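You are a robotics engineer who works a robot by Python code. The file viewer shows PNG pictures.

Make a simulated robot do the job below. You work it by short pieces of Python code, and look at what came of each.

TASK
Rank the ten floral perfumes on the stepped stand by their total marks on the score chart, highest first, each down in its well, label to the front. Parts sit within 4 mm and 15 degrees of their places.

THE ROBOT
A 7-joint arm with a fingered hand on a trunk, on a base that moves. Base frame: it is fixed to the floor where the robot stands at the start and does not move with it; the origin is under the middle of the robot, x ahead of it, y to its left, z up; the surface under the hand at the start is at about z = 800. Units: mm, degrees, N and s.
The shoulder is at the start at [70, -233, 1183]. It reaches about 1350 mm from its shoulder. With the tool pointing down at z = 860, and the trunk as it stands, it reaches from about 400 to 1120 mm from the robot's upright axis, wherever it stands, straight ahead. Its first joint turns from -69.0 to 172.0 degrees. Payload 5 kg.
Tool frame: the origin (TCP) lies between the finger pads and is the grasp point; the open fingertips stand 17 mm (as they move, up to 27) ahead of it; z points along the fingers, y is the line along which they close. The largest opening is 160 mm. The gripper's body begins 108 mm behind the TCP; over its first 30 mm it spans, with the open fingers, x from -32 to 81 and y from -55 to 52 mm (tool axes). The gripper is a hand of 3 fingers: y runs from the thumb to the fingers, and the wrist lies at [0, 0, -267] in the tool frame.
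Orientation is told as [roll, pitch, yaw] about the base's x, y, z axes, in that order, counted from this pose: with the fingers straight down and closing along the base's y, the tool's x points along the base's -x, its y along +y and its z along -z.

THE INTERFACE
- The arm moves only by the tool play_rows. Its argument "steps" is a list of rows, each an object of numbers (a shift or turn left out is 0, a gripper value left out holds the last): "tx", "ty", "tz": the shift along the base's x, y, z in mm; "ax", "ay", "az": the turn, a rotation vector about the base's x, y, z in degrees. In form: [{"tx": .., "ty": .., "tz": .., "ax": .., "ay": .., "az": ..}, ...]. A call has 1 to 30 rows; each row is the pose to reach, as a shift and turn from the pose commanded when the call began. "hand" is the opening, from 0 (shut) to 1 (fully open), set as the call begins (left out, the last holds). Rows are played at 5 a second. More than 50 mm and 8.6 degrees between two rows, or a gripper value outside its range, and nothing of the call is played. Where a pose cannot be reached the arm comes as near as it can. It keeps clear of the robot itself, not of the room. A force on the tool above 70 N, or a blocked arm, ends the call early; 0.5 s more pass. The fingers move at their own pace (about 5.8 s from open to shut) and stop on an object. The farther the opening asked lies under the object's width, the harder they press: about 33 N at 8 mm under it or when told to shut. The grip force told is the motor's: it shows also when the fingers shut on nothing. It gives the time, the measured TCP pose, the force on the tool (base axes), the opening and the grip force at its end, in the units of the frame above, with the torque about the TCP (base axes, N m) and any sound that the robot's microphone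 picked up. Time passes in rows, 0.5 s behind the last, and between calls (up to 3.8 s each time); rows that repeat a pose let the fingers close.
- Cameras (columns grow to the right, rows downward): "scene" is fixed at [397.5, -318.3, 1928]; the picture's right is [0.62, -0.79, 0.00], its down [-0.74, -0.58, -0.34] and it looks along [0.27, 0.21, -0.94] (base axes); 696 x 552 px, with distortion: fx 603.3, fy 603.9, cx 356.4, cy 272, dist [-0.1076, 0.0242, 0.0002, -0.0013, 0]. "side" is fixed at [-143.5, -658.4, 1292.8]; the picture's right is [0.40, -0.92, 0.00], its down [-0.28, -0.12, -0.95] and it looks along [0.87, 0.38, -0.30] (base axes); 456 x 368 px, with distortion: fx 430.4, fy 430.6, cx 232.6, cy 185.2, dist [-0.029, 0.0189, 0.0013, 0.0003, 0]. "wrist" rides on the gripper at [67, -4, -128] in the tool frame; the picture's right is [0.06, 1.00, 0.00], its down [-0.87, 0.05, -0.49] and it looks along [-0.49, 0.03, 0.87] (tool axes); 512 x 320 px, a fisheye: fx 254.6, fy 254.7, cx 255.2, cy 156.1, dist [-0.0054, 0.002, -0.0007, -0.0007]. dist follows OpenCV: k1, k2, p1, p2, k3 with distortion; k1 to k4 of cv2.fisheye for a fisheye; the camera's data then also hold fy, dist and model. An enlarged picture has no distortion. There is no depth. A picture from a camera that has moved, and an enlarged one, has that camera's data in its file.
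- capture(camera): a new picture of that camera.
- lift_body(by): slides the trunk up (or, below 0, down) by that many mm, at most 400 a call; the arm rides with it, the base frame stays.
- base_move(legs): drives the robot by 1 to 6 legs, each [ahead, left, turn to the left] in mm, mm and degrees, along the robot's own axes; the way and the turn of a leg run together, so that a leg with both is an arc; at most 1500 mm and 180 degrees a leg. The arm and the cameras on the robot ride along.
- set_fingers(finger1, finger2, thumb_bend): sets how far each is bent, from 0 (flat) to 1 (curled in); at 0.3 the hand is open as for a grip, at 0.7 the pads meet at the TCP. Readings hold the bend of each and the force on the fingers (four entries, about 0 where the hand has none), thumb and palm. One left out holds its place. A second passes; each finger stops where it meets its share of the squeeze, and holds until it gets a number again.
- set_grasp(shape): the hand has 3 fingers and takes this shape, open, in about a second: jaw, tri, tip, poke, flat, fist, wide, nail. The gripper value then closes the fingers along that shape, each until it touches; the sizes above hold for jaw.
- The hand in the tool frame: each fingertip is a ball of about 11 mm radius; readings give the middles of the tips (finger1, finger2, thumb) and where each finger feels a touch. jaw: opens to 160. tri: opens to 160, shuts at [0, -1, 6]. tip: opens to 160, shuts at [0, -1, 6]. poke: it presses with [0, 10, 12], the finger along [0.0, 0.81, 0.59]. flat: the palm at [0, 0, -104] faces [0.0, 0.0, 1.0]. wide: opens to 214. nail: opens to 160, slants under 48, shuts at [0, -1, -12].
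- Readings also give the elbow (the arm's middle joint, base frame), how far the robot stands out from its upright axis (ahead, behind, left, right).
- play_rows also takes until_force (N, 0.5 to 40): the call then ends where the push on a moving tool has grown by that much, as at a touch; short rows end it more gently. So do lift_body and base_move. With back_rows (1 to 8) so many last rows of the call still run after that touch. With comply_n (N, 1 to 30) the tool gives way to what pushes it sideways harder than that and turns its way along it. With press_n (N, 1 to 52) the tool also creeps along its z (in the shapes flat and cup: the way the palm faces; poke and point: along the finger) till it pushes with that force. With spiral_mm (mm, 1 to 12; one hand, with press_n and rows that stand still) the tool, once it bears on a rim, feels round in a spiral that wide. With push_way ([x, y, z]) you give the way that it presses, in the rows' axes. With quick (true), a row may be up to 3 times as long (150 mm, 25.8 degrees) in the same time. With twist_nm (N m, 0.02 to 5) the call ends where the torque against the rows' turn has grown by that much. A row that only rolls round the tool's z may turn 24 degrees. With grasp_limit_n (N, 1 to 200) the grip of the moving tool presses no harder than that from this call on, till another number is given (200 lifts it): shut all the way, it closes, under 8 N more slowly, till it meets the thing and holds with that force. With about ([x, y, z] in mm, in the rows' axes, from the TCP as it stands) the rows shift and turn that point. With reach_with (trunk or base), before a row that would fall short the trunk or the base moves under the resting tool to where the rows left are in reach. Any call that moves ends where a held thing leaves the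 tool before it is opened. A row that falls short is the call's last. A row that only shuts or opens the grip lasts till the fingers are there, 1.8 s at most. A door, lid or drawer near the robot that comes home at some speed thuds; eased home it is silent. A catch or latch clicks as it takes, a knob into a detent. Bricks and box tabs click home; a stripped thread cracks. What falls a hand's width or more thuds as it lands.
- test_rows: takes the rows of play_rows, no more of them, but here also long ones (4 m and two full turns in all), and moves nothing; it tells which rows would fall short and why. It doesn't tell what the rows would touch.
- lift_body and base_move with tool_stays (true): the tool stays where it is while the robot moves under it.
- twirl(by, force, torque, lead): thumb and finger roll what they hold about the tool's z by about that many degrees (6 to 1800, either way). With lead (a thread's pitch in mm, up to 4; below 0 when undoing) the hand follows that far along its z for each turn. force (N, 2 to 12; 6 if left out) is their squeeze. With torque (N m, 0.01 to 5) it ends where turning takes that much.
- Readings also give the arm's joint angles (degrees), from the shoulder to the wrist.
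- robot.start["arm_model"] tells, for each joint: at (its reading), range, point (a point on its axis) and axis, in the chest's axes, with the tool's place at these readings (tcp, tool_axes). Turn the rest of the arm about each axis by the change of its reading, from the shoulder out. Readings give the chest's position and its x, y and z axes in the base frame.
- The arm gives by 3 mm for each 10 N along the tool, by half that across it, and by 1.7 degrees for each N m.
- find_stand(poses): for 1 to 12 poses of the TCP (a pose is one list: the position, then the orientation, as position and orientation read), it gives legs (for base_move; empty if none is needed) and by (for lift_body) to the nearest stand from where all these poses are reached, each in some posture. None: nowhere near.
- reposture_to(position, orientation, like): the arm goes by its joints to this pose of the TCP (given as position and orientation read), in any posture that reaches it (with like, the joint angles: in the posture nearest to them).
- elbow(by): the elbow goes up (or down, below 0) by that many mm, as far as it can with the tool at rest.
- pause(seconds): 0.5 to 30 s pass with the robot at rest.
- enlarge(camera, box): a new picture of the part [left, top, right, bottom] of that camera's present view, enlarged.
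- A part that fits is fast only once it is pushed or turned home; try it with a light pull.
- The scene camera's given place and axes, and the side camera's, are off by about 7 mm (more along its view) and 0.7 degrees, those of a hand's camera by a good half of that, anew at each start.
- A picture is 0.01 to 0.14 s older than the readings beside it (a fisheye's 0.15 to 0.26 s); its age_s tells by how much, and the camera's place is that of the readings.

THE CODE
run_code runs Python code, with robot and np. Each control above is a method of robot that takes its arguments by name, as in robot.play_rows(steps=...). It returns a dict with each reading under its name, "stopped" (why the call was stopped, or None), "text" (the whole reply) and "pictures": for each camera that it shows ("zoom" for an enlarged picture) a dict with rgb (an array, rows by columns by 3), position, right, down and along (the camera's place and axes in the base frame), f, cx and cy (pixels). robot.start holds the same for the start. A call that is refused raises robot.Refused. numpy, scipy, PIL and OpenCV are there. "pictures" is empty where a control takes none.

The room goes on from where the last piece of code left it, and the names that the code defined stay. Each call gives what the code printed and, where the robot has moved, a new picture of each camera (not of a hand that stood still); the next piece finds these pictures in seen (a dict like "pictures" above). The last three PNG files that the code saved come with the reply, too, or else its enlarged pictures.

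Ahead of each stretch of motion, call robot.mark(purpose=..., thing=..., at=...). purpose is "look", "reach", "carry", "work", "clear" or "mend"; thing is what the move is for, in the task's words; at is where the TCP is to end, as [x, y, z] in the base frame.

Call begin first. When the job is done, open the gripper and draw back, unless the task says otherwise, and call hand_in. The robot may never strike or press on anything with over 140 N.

Request:
begin()

```text
The code runs in /workdir/runs/start0.
t: 0.0
position: [466.1, -650.7, 1133.7]
orientation: [0.2, 0.1, 0.0]
force: [-0.2, -0.8, 0.0]
wrist_torque: [0.0, -0.01, 0.02]
grip_width: 159.9
grip_force: 0.0
shape: jaw
bend: [0.3, 0.3, 0.3]
finger forces: [0.0, 0.0, 0.1, 0.0, 0.0, 0.1]
fingertips: [[15.4, 89.6, 6.9], [-14.6, 89.6, 6.9], [0.0, -92.0, 5.0]]
joint angles: [13.0, 129.1, -8.7, 116.2, -77.5, 36.5, 22.6]
elbow: [27.1, -675.2, 1530.7]
trunk travel left (down, up): [-573.0, 367.0]
robot x, y, heading: [-0.9, -1.9, 0.3]
stands out: [522.0, 280.0, 280.0, 777.0]
chest position: [2.1, -7.2, 1181.9]
chest axes: [[1.0, 0.0, -0.0016], [0.0, 1.0, 0.0057], [0.0016, -0.0057, 1.0]]
at 0 s; pictures: scene, wrist, side
```

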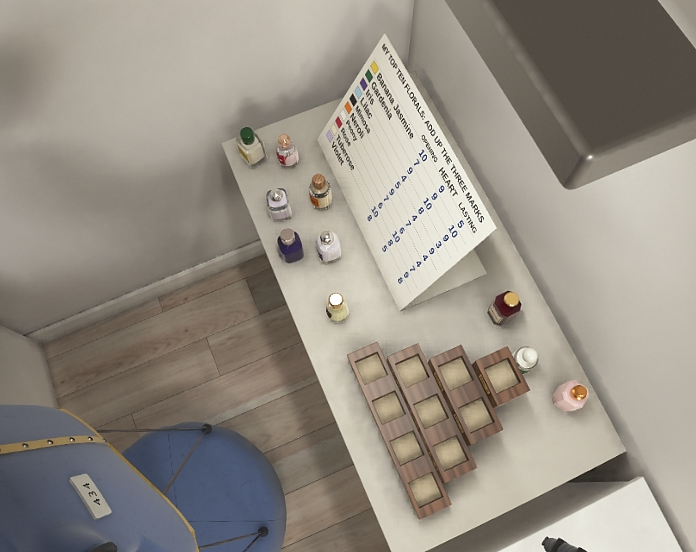

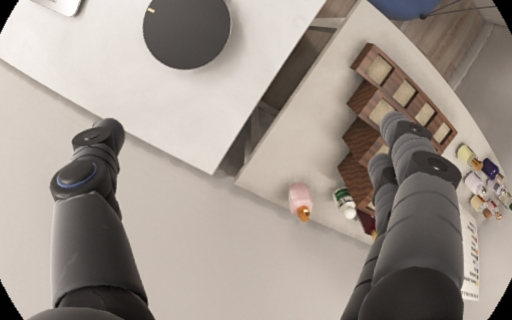

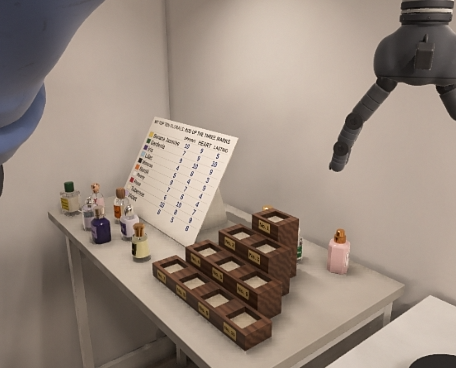

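```python
from PIL import Image
import os
print(os.getcwd())
print(robot.start.keys())
def enl(cam, box, name=None):
    r = robot.enlarge(camera=cam, box=box)
    p = r['pictures']['zoom']
    if name: Image.fromarray(p['rgb']).save(name)
    return p
p1=enl('side',[115,105,255,255],'chart_side.png')
p2=enl('scene',[300,20,510,320],'chart_scene.png')
p3=enl('side',[140,195,320,355],'stand_side.png')
print({k:(v if k!='rgb' else v.shape) for k,v in p1.items()})
print(robot.start['arm_model'])
```

```text
/workdir/runs/start0
dict_keys(['stopped', 'text', 't', 'position', 'orientation', 'force', 'wrist_torque', 'grip_width', 'grip_force', 'shape', 'bend', 'finger forces', 'fingertips', 'joint angles', 'elbow', 'trunk travel left (down, up)', 'robot x, y, heading', 'stands out', 'chest position', 'chest axes', 'pictures', 'arm_model'])
{'position': array([-143.5, -658.4, 1292.8]), 'right': array([ 0.3959, -0.9183,  0.    ]), 'down': array([-0.28  , -0.1207, -0.9524]), 'along': array([ 0.8746,  0.377 , -0.3049]), 'f': 1065.7, 'cx': 346.2, 'cy': 199.3, 'age_s': 0.094, 'rgb': (373, 456, 3)}
{'at': [13.0, 129.07, -8.74, 116.17, -77.53, 36.51, 22.63], 'range': [[-66.0, 170.0], [-23.0, 147.0], [-147.0, 147.0], [2.0, 144.0], [-84.0, 84.0], [-115.0, 115.0], [-172.0, 172.0]], 'point': [[68.1, -138.5, 1.4], [68.1, -226.5, 1.9], [44.0, -356.7, 106.1], [25.2, -664.1, 353.3], [440.2, -583.4, 302.1], [461.9, -636.0, 226.9], [462.0, -636.5, 172.0]], 'axis': [[0.0, -1.0, 0.0057], [-0.974, -0.0013, -0.2265], [-0.1428, -0.7729, 0.6183], [-0.0259, 0.6274, 0.7783], [0.3082, -0.7356, 0.6032], [0.9229, 0.3849, -0.0022], [0.002, -0.0105, -0.9999]], 'slides': [False, False, False, False, False, False, False], 'tcp': [462.4, -638.8, -39.8], 'tool_axes': [[-1.0, -0.0002, -0.002], [-0.0002, 0.9999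, -0.0105], [0.002, -0.0105, -0.9999]]}
at 0 s; pictures: chart_side.png, chart_scene.png, stand_side.png
```

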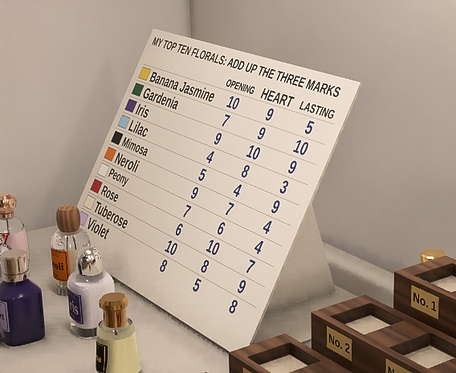

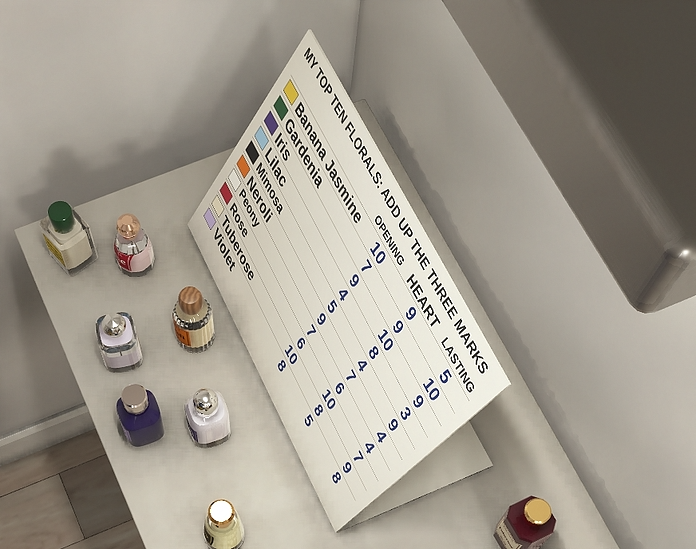

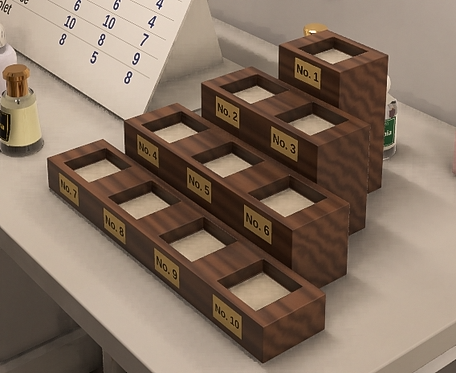

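```python
p1=enl('side',[155,125,235,215],'a.png')
p2=enl('side',[50,170,130,250],'b.png')
p3=enl('side',[85,195,165,275],'c.png')
```

```text
at 0 s; pictures: a.png, b.png, c.png
```

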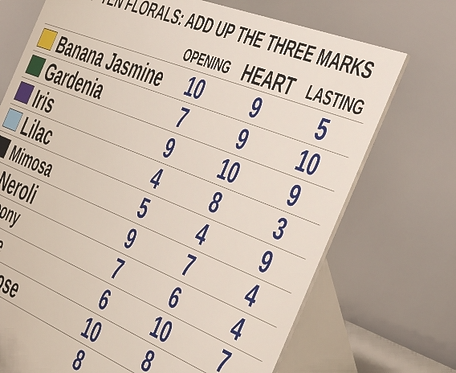

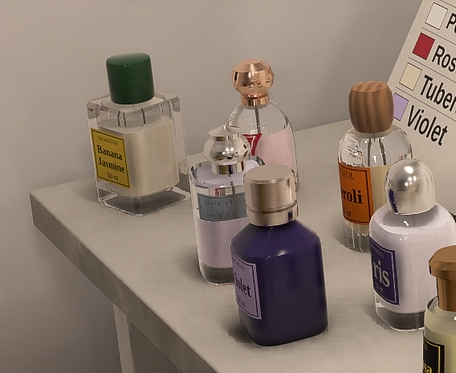

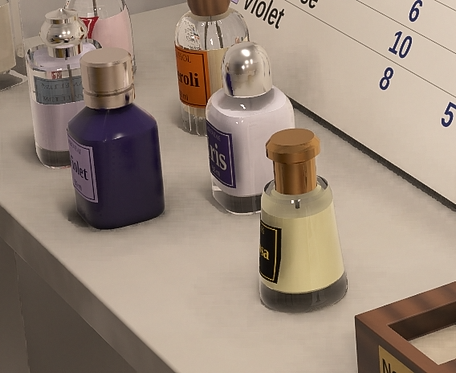

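```python
q1=enl('scene',[225,115,345,230],'a.png')
q2=enl('scene',[255,215,375,330],'b.png')
q3=enl('scene',[470,280,610,425],'c.png')
```

```text
at 0 s; pictures: a.png, b.png, c.png
```

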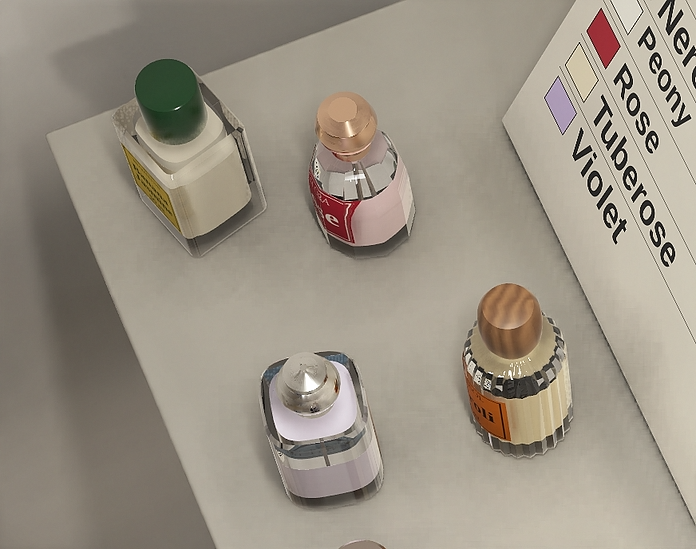

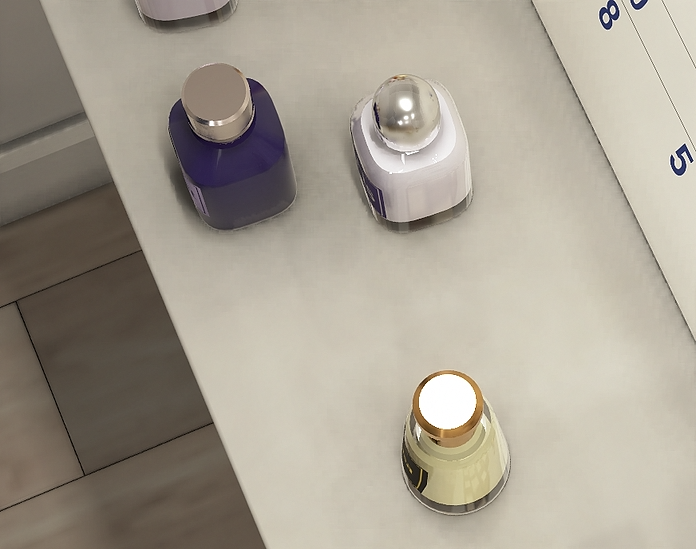

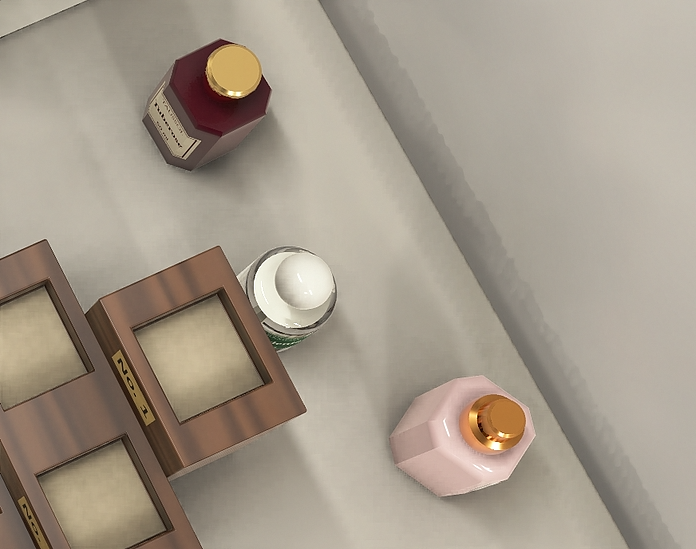

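```python
s1=enl('side',[285,215,361,280],'a.png')
w1=enl('wrist',[270,165,390,245],'b.png')
w2=enl('wrist',[420,120,512,230],'c.png')
for k,v in robot.start['pictures'].items():
    print(k,{a:(b if a!='rgb' else b.shape) for a,b in v.items()})
print({k:(v if k!='rgb' else v.shape) for k,v in w1.items()})
print({k:(v if k!='rgb' else v.shape) for k,v in q3.items()})
```

```text
scene {'position': array([ 397.5, -318.3, 1928. ]), 'right': array([ 0.6174, -0.7867,  0.    ]), 'down': array([-0.739 , -0.5799, -0.3429]), 'along': array([ 0.2697,  0.2117, -0.9394]), 'f': 603.3, 'cx': 356.4, 'cy': 272.0, 'fy': 603.9, 'dist': array([-0.1076,  0.0242,  0.0002, -0.0013,  0.    ]), 'model': 'radial', 'age_s': 0.052, 'rgb': (552, 696, 3)}
wrist {'position': array([ 399.6, -655.8, 1260.6]), 'right': array([-0.0627,  0.998 ,  0.0011]), 'down': array([0.8699, 0.0541, 0.4902]), 'along': array([ 0.4892,  0.0317, -0.8716]), 'f': 254.6, 'cx': 255.2, 'cy': 156.1, 'fy': 254.7, 'dist': array([-0.0054,  0.002 , -0.0007, -0.0007]), 'model': 'fisheye', 'age_s': 0.188, 'rgb': (320, 512, 3)}
side {'position': array([-143.5, -658.4, 1292.8]), 'right': array([ 0.3959, -0.9183,  0.    ]), 'down': array([-0.28  , -0.1207, -0.9524]), 'along': array([ 0.8746,  0.377 , -0.3049]), 'f': 430.4, 'cx': 232.6, 'cy': 185.2, 'fy': 430.6, 'dist': array([-0.029 ,  0.0189,  0.0013,  0.0003,  0.    ]), 'model': 'radial', 'age_s': 0.094, 'rgb': (368, 456, 3)}
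{'position': array([ 399.6, -655.8, 1260.6]), 'right': array([-0.0627,  0.998 ,  0.0011]), 'down': array([0.8699, 0.0541, 0.4902]), 'along': array([ 0.4892,  0.0317, -0.8716]), 'f': 918.8, 'cx': -53.7, 'cy': 53.3, 'age_s': 0.188, 'rgb': (512, 512, 3)}
{'position': array([ 397.5, -318.3, 1928. ]), 'right': array([ 0.6174, -0.7867,  0.    ]), 'down': array([-0.739 , -0.5799, -0.3429]), 'along': array([ 0.2697,  0.2117, -0.9394]), 'f': 2224.0, 'cx': -343.1, 'cy': -29.8, 'age_s': 0.052, 'rgb': (549, 696, 3)}
at 0 s; pictures: a.png, b.png, c.png
```

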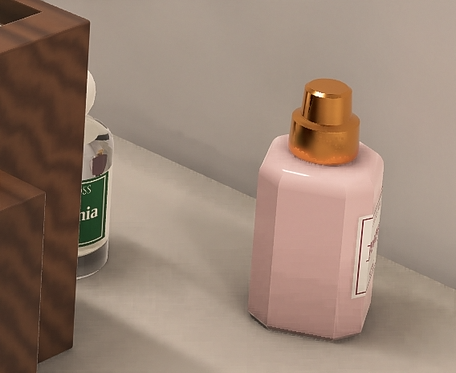

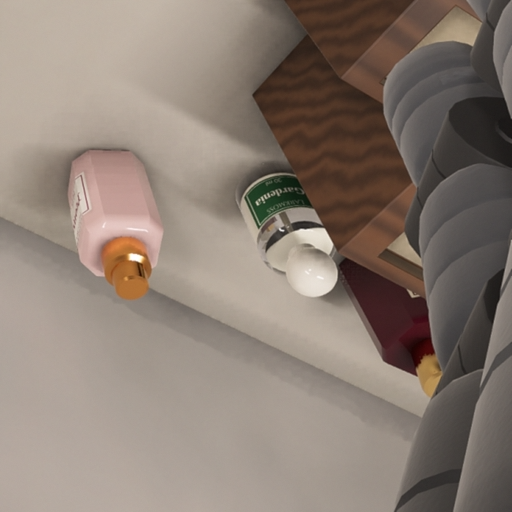

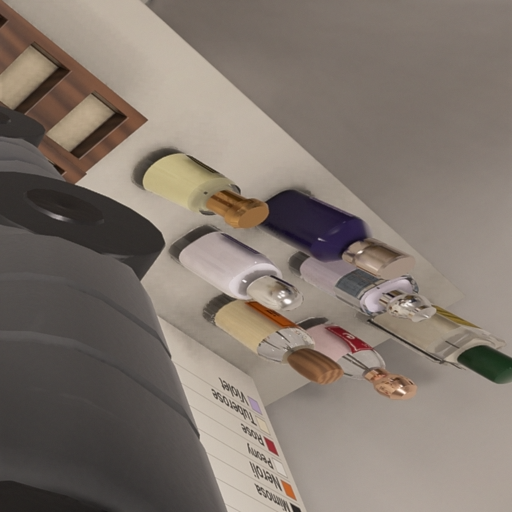

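```python
import cv2, pickle
from scipy.spatial.transform import Rotation as Rot
from scipy.optimize import least_squares
def camR(p):
    R=np.array([p['right'],p['down'],p['along']],float)
    U,_,Vt=np.linalg.svd(R); return U@Vt
def ray(p,u,v):
    fy=p.get('fy',p['f'])
    if 'dist' in p:
        K=np.array([[p['f'],0,p['cx']],[0,fy,p['cy']],[0,0,1]])
        pt=np.array([[[u,v]]],float)
        if p['model']=='fisheye': x=cv2.fisheye.undistortPoints(pt,K,np.array(p['dist'],float))[0,0]
        else: x=cv2.undistortPoints(pt,K,np.array(p['dist'],float))[0,0]
    else: x=[(u-p['cx'])/p['f'],(v-p['cy'])/fy]
    d=camR(p).T@np.array([x[0],x[1],1.]); return np.array(p['position'],float),d/np.linalg.norm(d)
def proj(p,X):
    X=np.atleast_2d(np.array(X,float)); c=(X-np.array(p['position']))@camR(p).T
    fy=p.get('fy',p['f'])
    K=np.array([[p['f'],0,p['cx']],[0,fy,p['cy']],[0,0,1]])
    if 'dist' in p:
        if p['model']=='fisheye': return cv2.fisheye.projectPoints(c[:,None,:],np.zeros(3),np.zeros(3),K,np.array(p['dist'],float))[0][:,0]
        return cv2.projectPoints(c,np.zeros(3),np.zeros(3),K,np.array(p['dist'],float))[0][:,0]
    return np.c_[p['f']*c[:,0]/c[:,2]+p['cx'],fy*c[:,1]/c[:,2]+p['cy']]
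def tri(obs):
    A=np.zeros((3,3));b=np.zeros(3);rs=[ray(*o) for o in obs]
    for o,d in rs:
        M=np.eye(3)-np.outer(d,d);A+=M;b+=M@o
    X=np.linalg.solve(A,b)
    return X,[round(float(np.linalg.norm(np.cross(X-o,d))),2) for o,d in rs]
def onz(p,u,v,z):
    o,d=ray(p,u,v); return o+d*(z-o[2])/d[2]
def up(p,name,s=2):
    im=Image.fromarray(p['rgb']); im.resize((im.width*s,im.height*s),Image.BICUBIC).save(name)
np.set_printoptions(precision=2,suppress=True)
st1=enl('scene',[340,335,480,440],'a.png')
st2=enl('scene',[370,420,500,525],'b.png')
st3=enl('scene',[420,335,540,445],'c.png')
for p in (st1,st2,st3): print(p['f'],p['cx'],p['cy'],p['rgb'].shape)
```

```text
2961.7 80.6 -297.7 (549, 696, 3)
2997.3 -52.7 -739.3 (549, 696, 3)
2928.5 -261.7 -306.4 (549, 696, 3)
at 0 s; pictures: a.png, b.png, c.png
```

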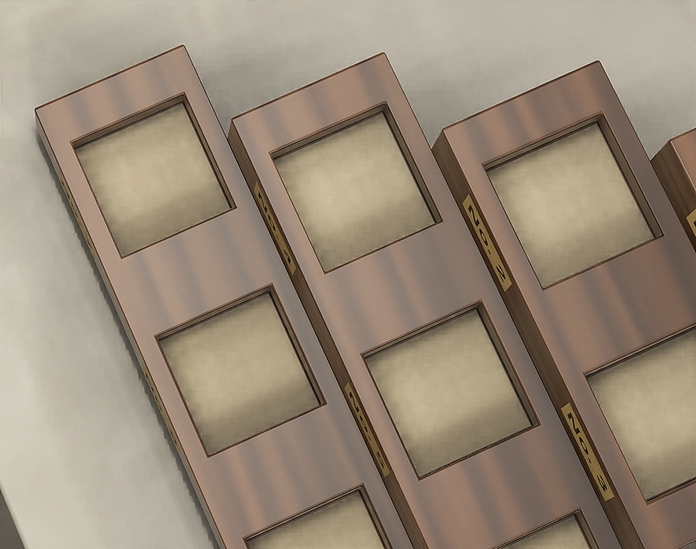

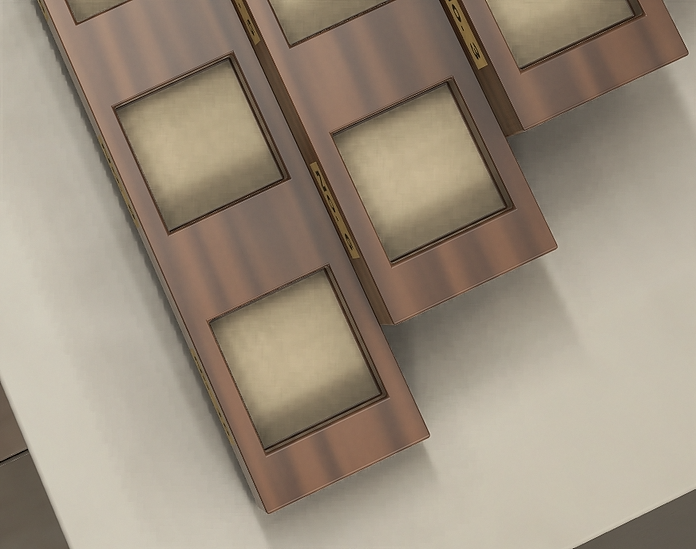

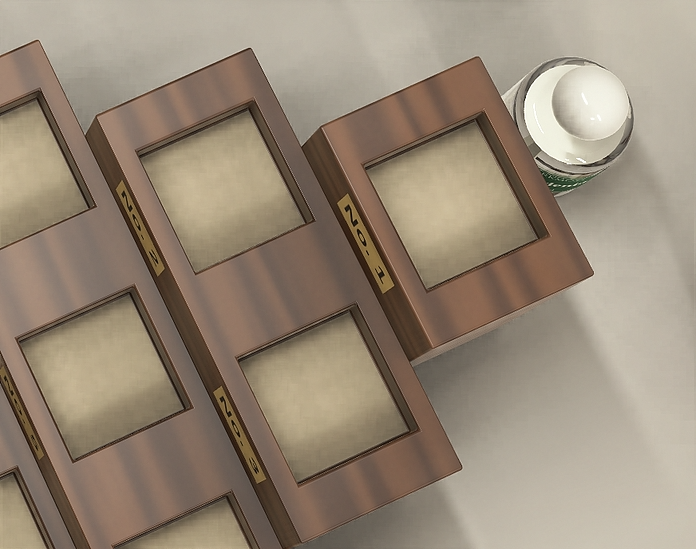

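```python
sd1=enl('side',[145,230,245,310]); up(sd1,'a.png')
sd2=enl('side',[195,270,295,352]); up(sd2,'b.png')
sd3=enl('side',[212,200,305,275]); up(sd3,'c.png')
for p in (sd1,sd2,sd3): print(p['f'],p['cx'],p['cy'],p['rgb'].shape)
```

```text
1957.9 399.4 -199.9 (373, 456, 3)
1945.1 171.9 -383.1 (373, 456, 3)
2107.7 100.9 -69.9 (373, 456, 3)
at 0 s; pictures: a.png, b.png, c.png
```

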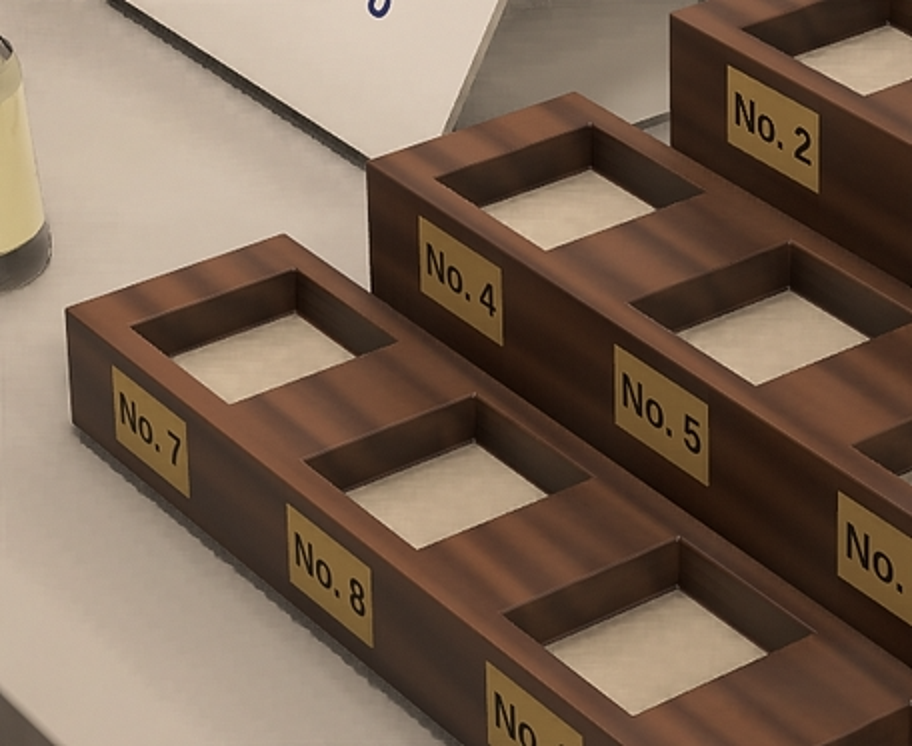

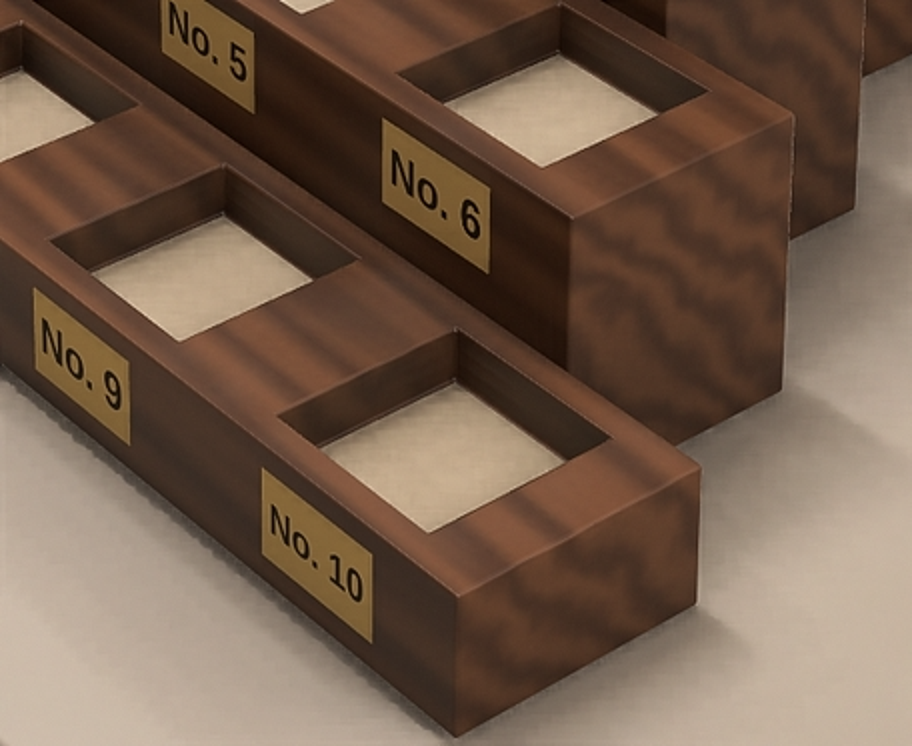

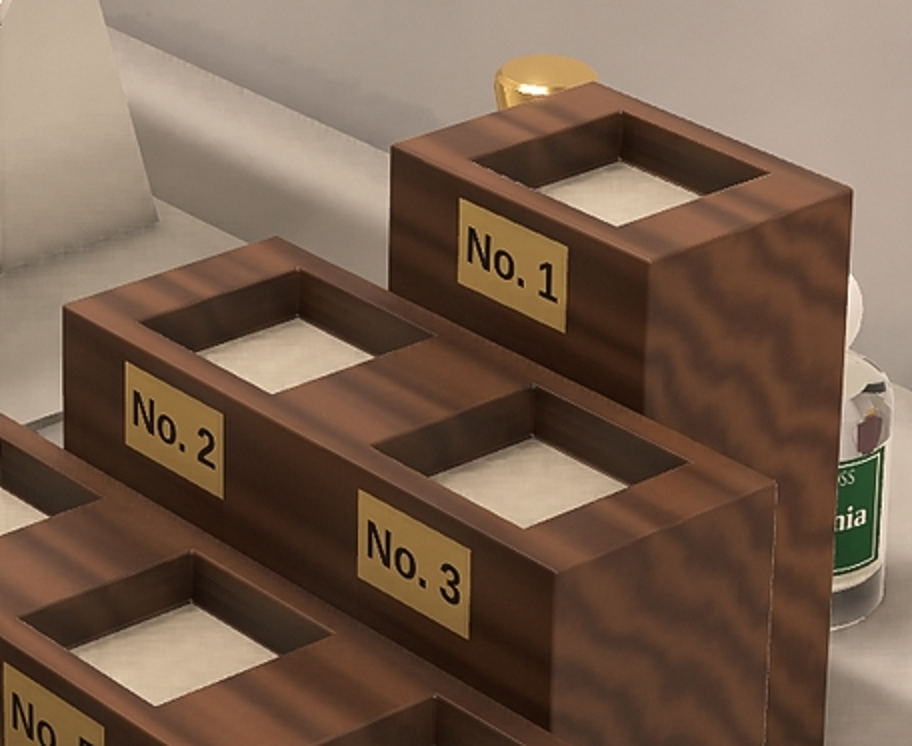

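```python
wr1=enl('wrist',[340,35,465,160]); up(wr1,'a.png')
h1=enl('side',[310,100,400,180]); up(h1,'b.png')
h2=enl('scene',[500,470,616,552]); up(h2,'c.png',1)
for p in (wr1,h1,h2): print(p['f'],p['cx'],p['cy'],p['rgb'].shape)
print(robot.start['text'])
```

```text
582.5 -202.0 455.9 (512, 512, 3)
1991.1 -340.4 396.6 (373, 456, 3)
3348.0 -812.3 -1095.7 (549, 696, 3)
t: 0.0
position: [466.1, -650.7, 1133.7]
orientation: [0.2, 0.1, 0.0]
force: [-0.2, -0.8, 0.0]
wrist_torque: [0.0, -0.01, 0.02]
grip_width: 159.9
grip_force: 0.0
shape: jaw
bend: [0.3, 0.3, 0.3]
finger forces: [0.0, 0.0, 0.1, 0.0, 0.0, 0.1]
fingertips: [[15.4, 89.6, 6.9], [-14.6, 89.6, 6.9], [0.0, -92.0, 5.0]]
joint angles: [13.0, 129.1, -8.7, 116.2, -77.5, 36.5, 22.6]
elbow: [27.1, -675.2, 1530.7]
trunk travel left (down, up): [-573.0, 367.0]
robot x, y, heading: [-0.9, -1.9, 0.3]
stands out: [522.0, 280.0, 280.0, 777.0]
chest position: [2.1, -7.2, 1181.9]
chest axes: [[1.0, 0.0, -0.0016], [0.0, 1.0, 0.0057], [0.0016, -0.0057, 1.0]]
at 0 s; pictures: a.png, b.png, c.png
```

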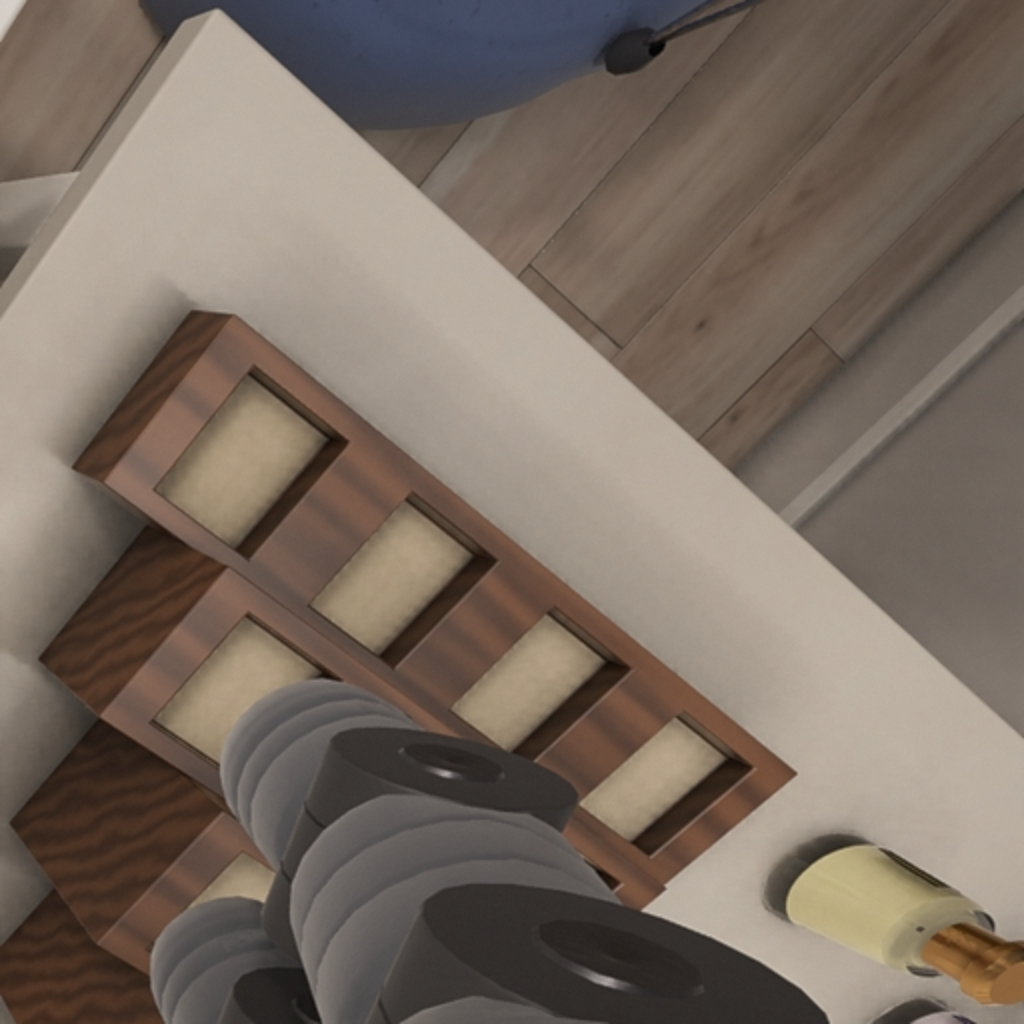

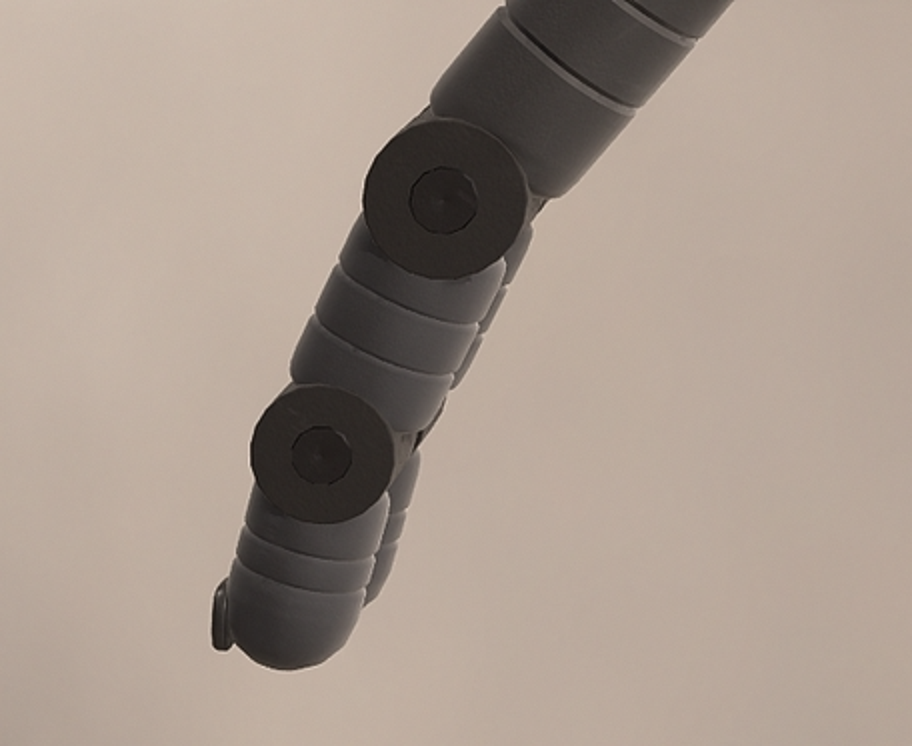

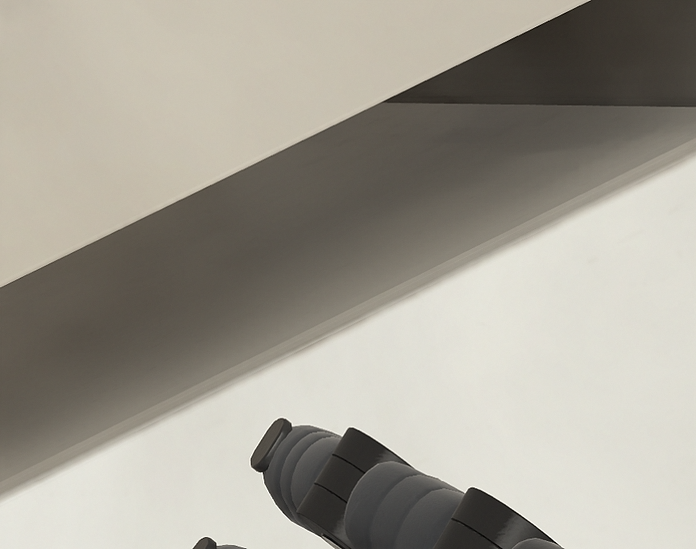

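```python
WELL={7:(0,0),8:(0,1),9:(0,2),10:(0,3),4:(1,0),5:(1,1),6:(1,2),2:(2,0),3:(2,1),1:(3,0)}
CS={'FL':(-1,-1),'FR':(1,-1),'BL':(-1,1),'BR':(1,1),'C':(0,0)}
OBS=[]
def add(p,cam,s,d,sig=1.0):
    for k,(u,v) in d.items():
        OBS.append((p,cam,(u+.5)/s-.5,(v+.5)/s-.5,k,sig))
def W(n,**kw): return {('w',n,c):uv for c,uv in kw.items()}
def Wf(n,**kw): return {('f',n,c):uv for c,uv in kw.items()}
def B(n,**kw): return {('b',n,c):uv for c,uv in kw.items()}
def Bb(n,**kw): return {('t',n,c):uv for c,uv in kw.items()}
add(st1,'scene',1,{**W(7,FL=(70,141),BL=(185,93),BR=(236,208),FR=(121,257)),**W(8,FL=(154,335),BL=(273,285),BR=(326,404),FR=(207,457)),**W(4,FL=(269,152),BL=(387,101),BR=(442,221),FR=(325,273)),**W(5,FL=(361,355),BL=(481,301),BR=(539,425),FR=(419,480)),**W(2,FL=(482,165),BL=(603,113),BR=(663,236),FR=(543,289)),**B(0,FL=(35,109),BL=(184,45)),**B(1,FL=(232,118),BL=(385,52)),**B(2,FL=(443,129),BL=(600,60))})
add(st2,'scene',1,{**W(9,FL=(112,107),BL=(234,52),BR=(290,179),FR=(168,234)),**W(10,FL=(207,321),BL=(330,265),BR=(388,396),FR=(266,455)),**W(6,FL=(330,133),BL=(453,77),BR=(515,208),FR=(391,266)),**B(0,FR=(268,513),BR=(430,436)),**B(1,FR=(394,324),BR=(557,247)),**B(2,FR=(524,130),BR=(688,55))})
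add(st3,'scene',1,{**W(2,FL=(135,150),BL=(255,100),BR=(315,221),FR=(195,274)),**W(3,FL=(235,357),BL=(357,303),BR=(419,430),FR=(297,485)),**W(1,FL=(362,164),BL=(485,111),BR=(550,236),FR=(427,291)),**B(3,FL=(323,126),BL=(479,56),BR=(594,274),FR=(433,348)),**B(2,FL=(98,114),BL=(251,48),BR=(462,468),FR=(302,543))})
add(sd1,'side',2,{**W(7,FL=(130,327),BL=(296,268),BR=(399,342),FR=(230,404)),**W(8,FL=(302,461),BL=(475,393),BR=(594,477),FR=(418,549)),**W(9,FL=(499,614),BL=(679,536),BR=(815,632),FR=(632,715)),**W(4,FL=(434,179),BL=(591,124),BR=(706,191),FR=(546,250)),**W(5,FL=(626,303),BL=(791,241),FR=(756,385)),**B(0,FL=(66,310),BL=(285,234)),**B(1,FL=(367,161),BL=(575,92)),**Wf(7,BL=(297,312)),**Wf(8,BL=(474,440)),**Wf(9,BL=(678,586)),**Wf(4,BL=(591,168)),**Bb(0,FL=(72,425))})
add(sd2,'side',2,{**W(9,FL=(48,241),BL=(224,165),BR=(361,258),FR=(180,341)),**W(10,FL=(275,415),BL=(457,328),BR=(613,437),FR=(428,533)),**W(6,FL=(396,74),BL=(561,3),BR=(710,91),FR=(541,167)),**B(0,FR=(457,598),BR=(701,467)),**Bb(0,FR=(457,738),BR=(697,602)),**B(1,FR=(573,218),BR=(793,114)),**Bb(1,BR=(782,390)),**Wf(10,BL=(457,381)),**Wf(6,BL=(559,53))})
add(sd3,'side',2,{**W(1,FL=(470,161),BL=(622,111),BR=(772,173),FR=(617,226)),**W(2,FL=(138,324),BL=(298,268),BR=(437,335),FR=(274,394)),**W(3,FL=(369,447),BL=(534,384),BR=(692,462),FR=(524,528)),**B(3,FL=(391,147),BL=(594,82),BR=(853,190),FR=(650,263)),**B(2,FL=(63,307),BL=(277,237),BR=(775,483),FR=(556,574)),**Wf(1,BL=(620,160)),**Wf(3,BL=(533,436))})
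add(wr1,'wrist',2,{**W(10,FR=(253,365),FL=(349,441),BL=(248,559),BR=(153,488)),**W(9,FR=(412,493),FL=(497,561),BL=(394,668),BR=(309,605)),**W(8,FR=(554,608),FL=(631,669),BR=(451,709)),**W(7,FR=(683,712),FL=(753,768),BL=(650,857)),**B(0,FR=(233,315),FL=(797,773),BR=(104,483)),**Bb(0,FR=(192,311),BR=(74,467)),**B(1,FR=(226,567),BR=(101,716)),**Bb(1,BR=(40,659)),**W(6,FR=(248,613),BR=(150,722))})
R0=np.diag([-1.,1,-1])
def toolR(o): return Rot.from_euler('xyz',o,degrees=True).as_matrix()@R0
def tipW(r,i): return np.array(r['position'])+toolR(r['orientation'])@np.array(r['fingertips'][i])
add(h1,'side',2,{('X',)+tuple(tipW(robot.start,0)):(295,603)},sig=3)
def spt(S,k):
    x0,y0,zt,th,pu,pv,h0,dh,a,b,e,dep=S
    if k[0]=='X': return np.array(k[1:])
    su,sv=CS[k[2]]
    if k[0] in 'wf':
        r,i=WELL[k[1]];n=4-r
        u=(i-(n-1)/2)*pu+su*a;v=r*pv+sv*b;z=zt+h0+r*dh-(dep if k[0]=='f' else 0)
    else:
        r=k[1];n=4-r;u=su*(n*pu/2+e);v=r*pv+sv*pv/2;z=zt+(h0+r*dh if k[0]=='b' else 0)
    t=np.radians(th);V=np.array([np.cos(t),np.sin(t)]);U=np.array([np.sin(t),-np.cos(t)])
    return np.r_[np.array([x0,y0])+u*U+v*V,z]
CAL={c:np.zeros(6) for c in('scene','side','wrist')}
def fix(p,cam,c=None):
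    c=CAL[cam] if c is None else c
    R=camR(p);q=dict(p);q['position']=np.array(p['position'])+R.T@c[:3]
    R2=Rot.from_rotvec(np.radians(c[3:])).as_matrix()@R
    q['right'],q['down'],q['along']=R2;return q
S=np.array([480,-250,800,-30,75,60,35,35,23,23,0,12.])
FREE={}
def solve(verbose=True):
    global S
    fk=list(FREE)
    def res(x,raw=False):
        cs={'scene':x[12:18],'side':x[18:24],'wrist':x[24:30]};out=[];cache={}
        for p,cam,u,v,k,sig in OBS:
            if id(p) not in cache: cache[id(p)]=fix(p,cam,cs[cam])
            X=x[30+3*fk.index(k):33+3*fk.index(k)] if k in FREE else spt(x[:12],k)
            out+=list((proj(cache[id(p)],X)[0]-[u,v])/sig)
        if raw: return np.array(out).reshape(-1,2)
        for c in cs:
            m=.55 if c=='wrist' else 1
            out+=list(cs[c]/(m*np.array([4,4,6,.4,.4,.4])))
        return np.array(out)
    x0=np.r_[S,CAL['scene'],CAL['side'],CAL['wrist'],np.ravel([FREE[k] for k in fk])]
    r=least_squares(res,x0,loss='soft_l1',f_scale=2.5)
    x=r.x;S=x[:12];CAL.update(scene=x[12:18],side=x[18:24],wrist=x[24:30])
    for i,k in enumerate(fk): FREE[k]=x[30+3*i:33+3*i]
    e=res(x,True);sd=np.sqrt(np.diag(np.linalg.inv(r.jac.T@r.jac)))
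    if verbose:
        print('S',S,'\nsd',sd[:4]);print(CAL);print('rms',np.sqrt((e**2).mean()))
        for o,ee in zip(OBS,e):
            if np.abs(ee).max()>2: print(o[1],o[4],ee)
solve()
for n in range(1,11): print(n,spt(S,('w',n,'C')))
```

```text
S [ 509.86 -316.25  800.69  -27.88   78.02   61.76   31.19   35.16   23.39
   23.38    1.46   12.02] 
sd [3.24 2.11 2.93 0.18]
{'scene': array([-2.66,  8.53, -6.19,  0.36,  0.29,  0.42]), 'side': array([-2.  ,  3.7 , -0.17,  0.54,  0.03,  0.21]), 'wrist': array([ 2.54,  3.7 , -0.12,  0.28,  0.06, -0.25])}
rms 0.6785685953079099
scene ('b', 3, 'FL') [-3.04  1.47]
scene ('b', 2, 'FL') [-2.08  1.98]
1 [ 673.63 -402.88  937.35]
2 [ 637.28 -339.52  902.19]
3 [ 600.8  -408.49  902.19]
4 [ 600.93 -276.16  867.04]
5 [ 564.45 -345.13  867.04]
6 [ 527.97 -414.09  867.04]
7 [ 564.59 -212.8   831.88]
8 [ 528.1  -281.76  831.88]
9 [ 491.62 -350.73  831.88]
10 [ 455.14 -419.69  831.88]
at 0 s; pictures: none, as the robot has not moved
```

```python
BP={'banana':((249,147),(70,198)),'rose':((286,151),(96,196)),'lilac':((278,204),(89,213)),'neroli':((320,191),(120,204)),'violet':((290,246),(100,224)),'iris':((329,246),(128,222)),'mimosa':((337,307),(141,243)),'tuberose':((505,308),(268,225)),'gardenia':((524,360),(298,240)),'peony':((571,396),(339,252))}
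Z={}
for n,(a,b) in BP.items():
    Z[n]={'scene':enl('scene',[a[0]-34,a[1]-27,a[0]+34,a[1]+27]),'side':enl('side',[b[0]-32,b[1]-26,b[0]+32,b[1]+26])}
def pair(n,name,draw=None):
    ims=[]
    for cam,s in(('scene',1),('side',1.5)):
        p=Z[n][cam];im=cv2.resize(p['rgb'],None,fx=s,fy=s,interpolation=cv2.INTER_CUBIC)
        if draw: draw(im,fix(p,cam),s,n)
        o=np.zeros((560,im.shape[1],3),np.uint8);o[:im.shape[0]]=im[:560];ims.append(o)
    Image.fromarray(np.hstack(ims)).save(name)
for n,f in zip(['banana','rose','lilac'],'abc'): pair(n,f+'.png')
print(Z['rose']['scene']['f'],Z['rose']['side']['f'])
```

```text
6018.2 3041.2
at 0 s; pictures: a.png, b.png, c.png
```

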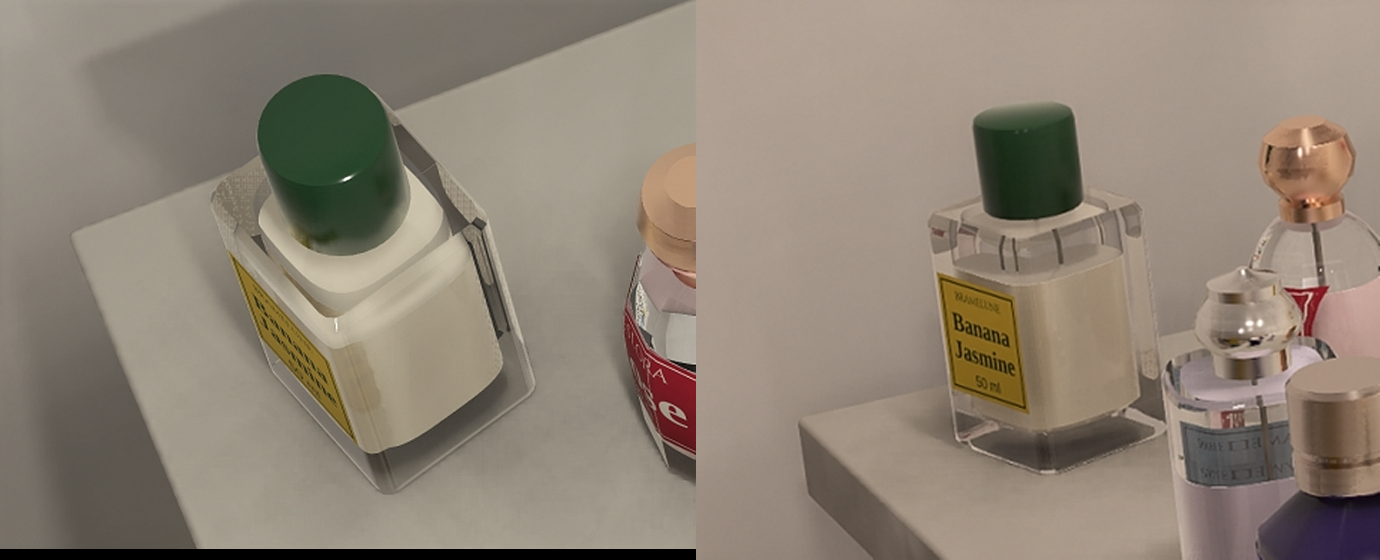

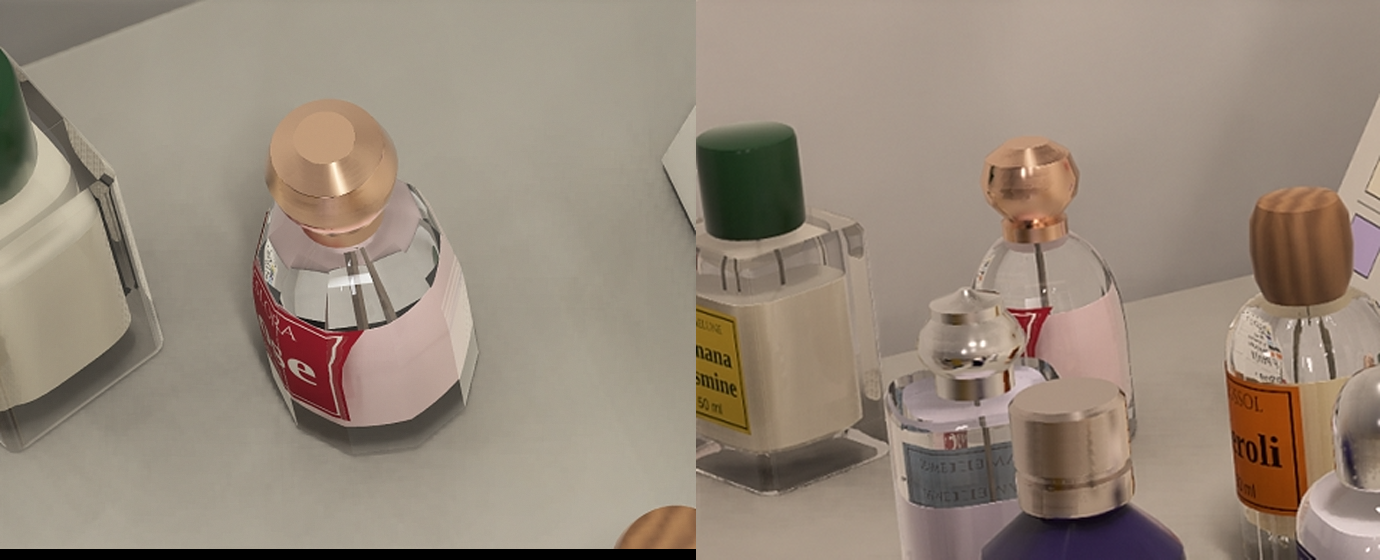

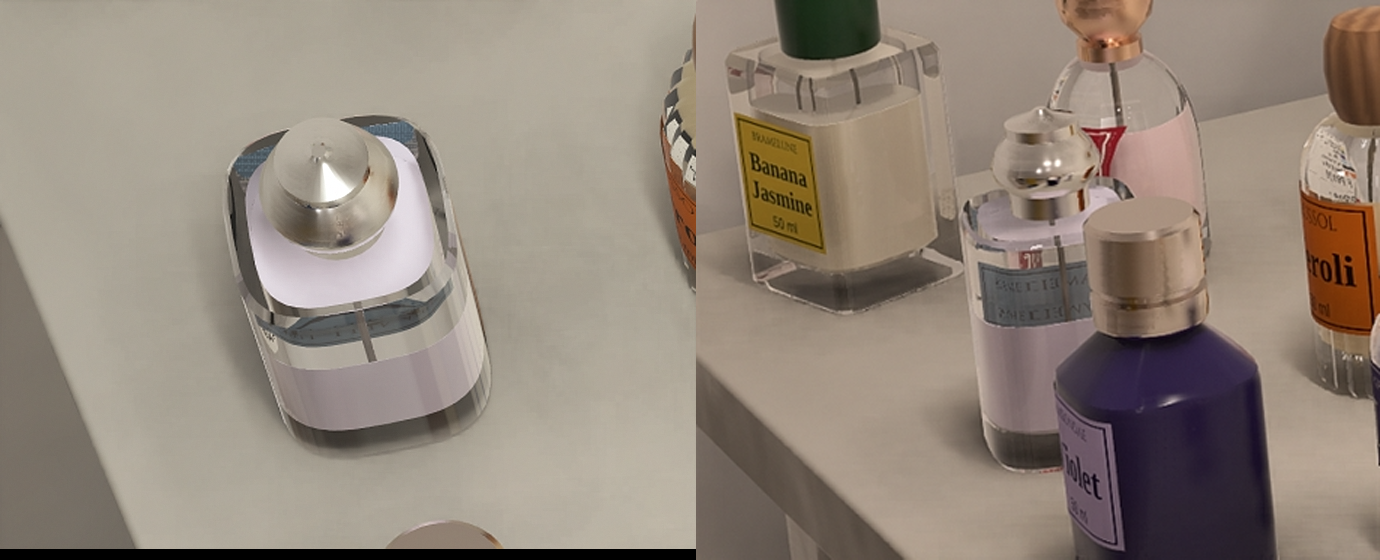

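```python
for n,f in zip(['neroli','violet','iris'],'abc'): pair(n,f+'.png')
```

```text
at 0 s; pictures: a.png, b.png, c.png
```

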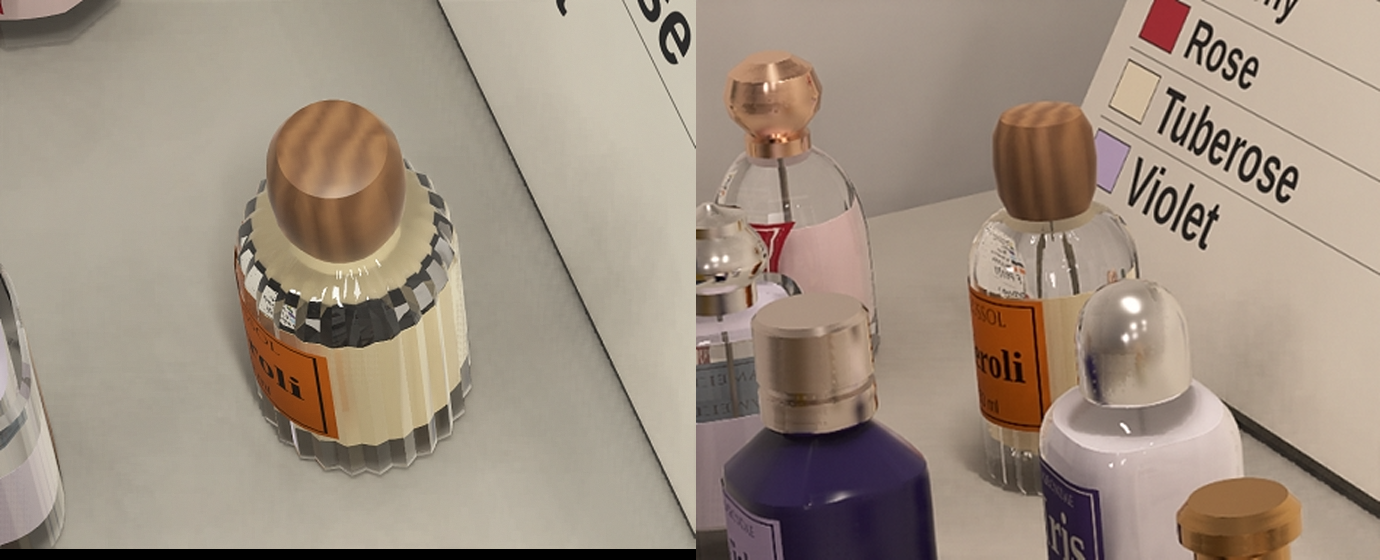

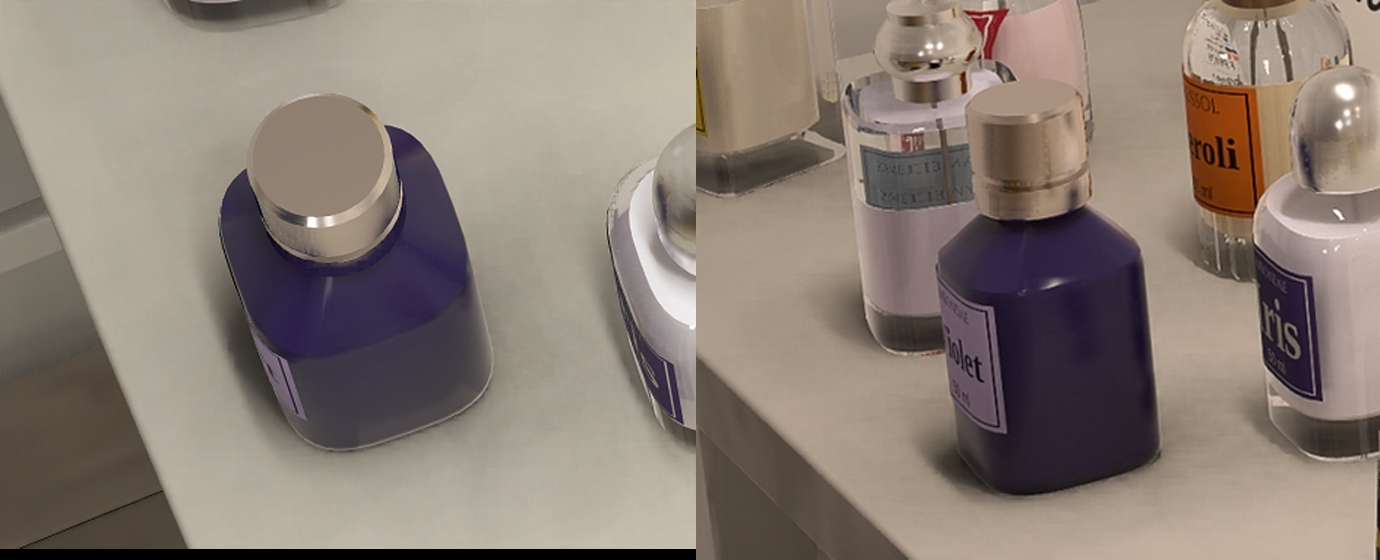

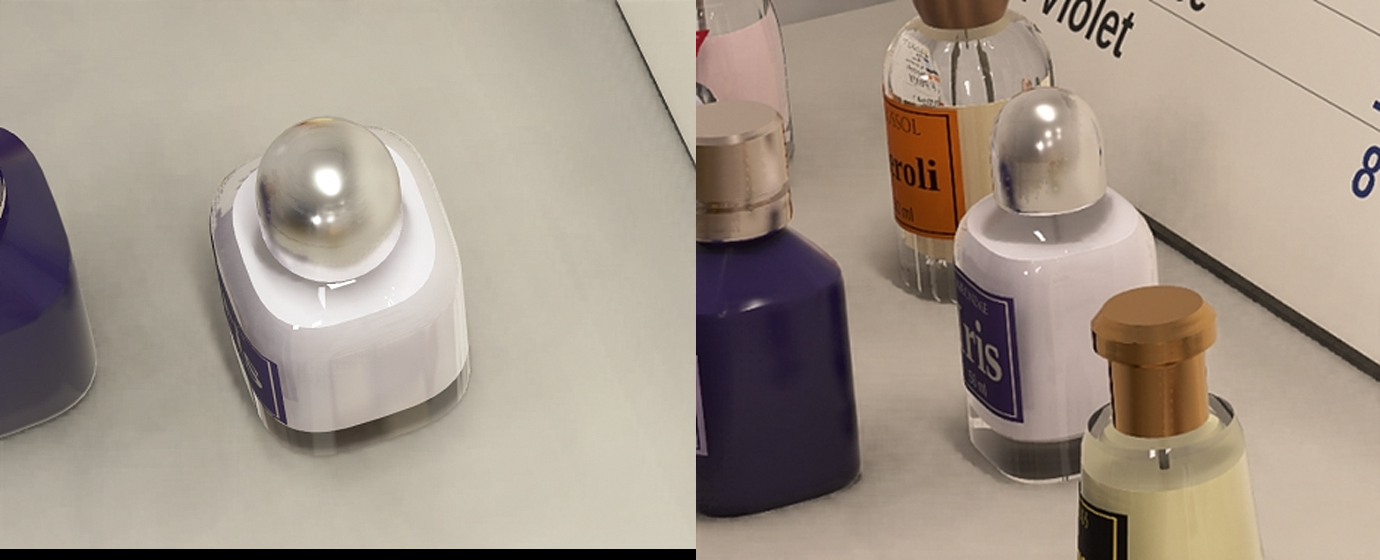

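```python
for n,f in zip(['mimosa','tuberose','gardenia'],'abc'): pair(n,f+'.png')
```

```text
at 0 s; pictures: a.png, b.png, c.png
```

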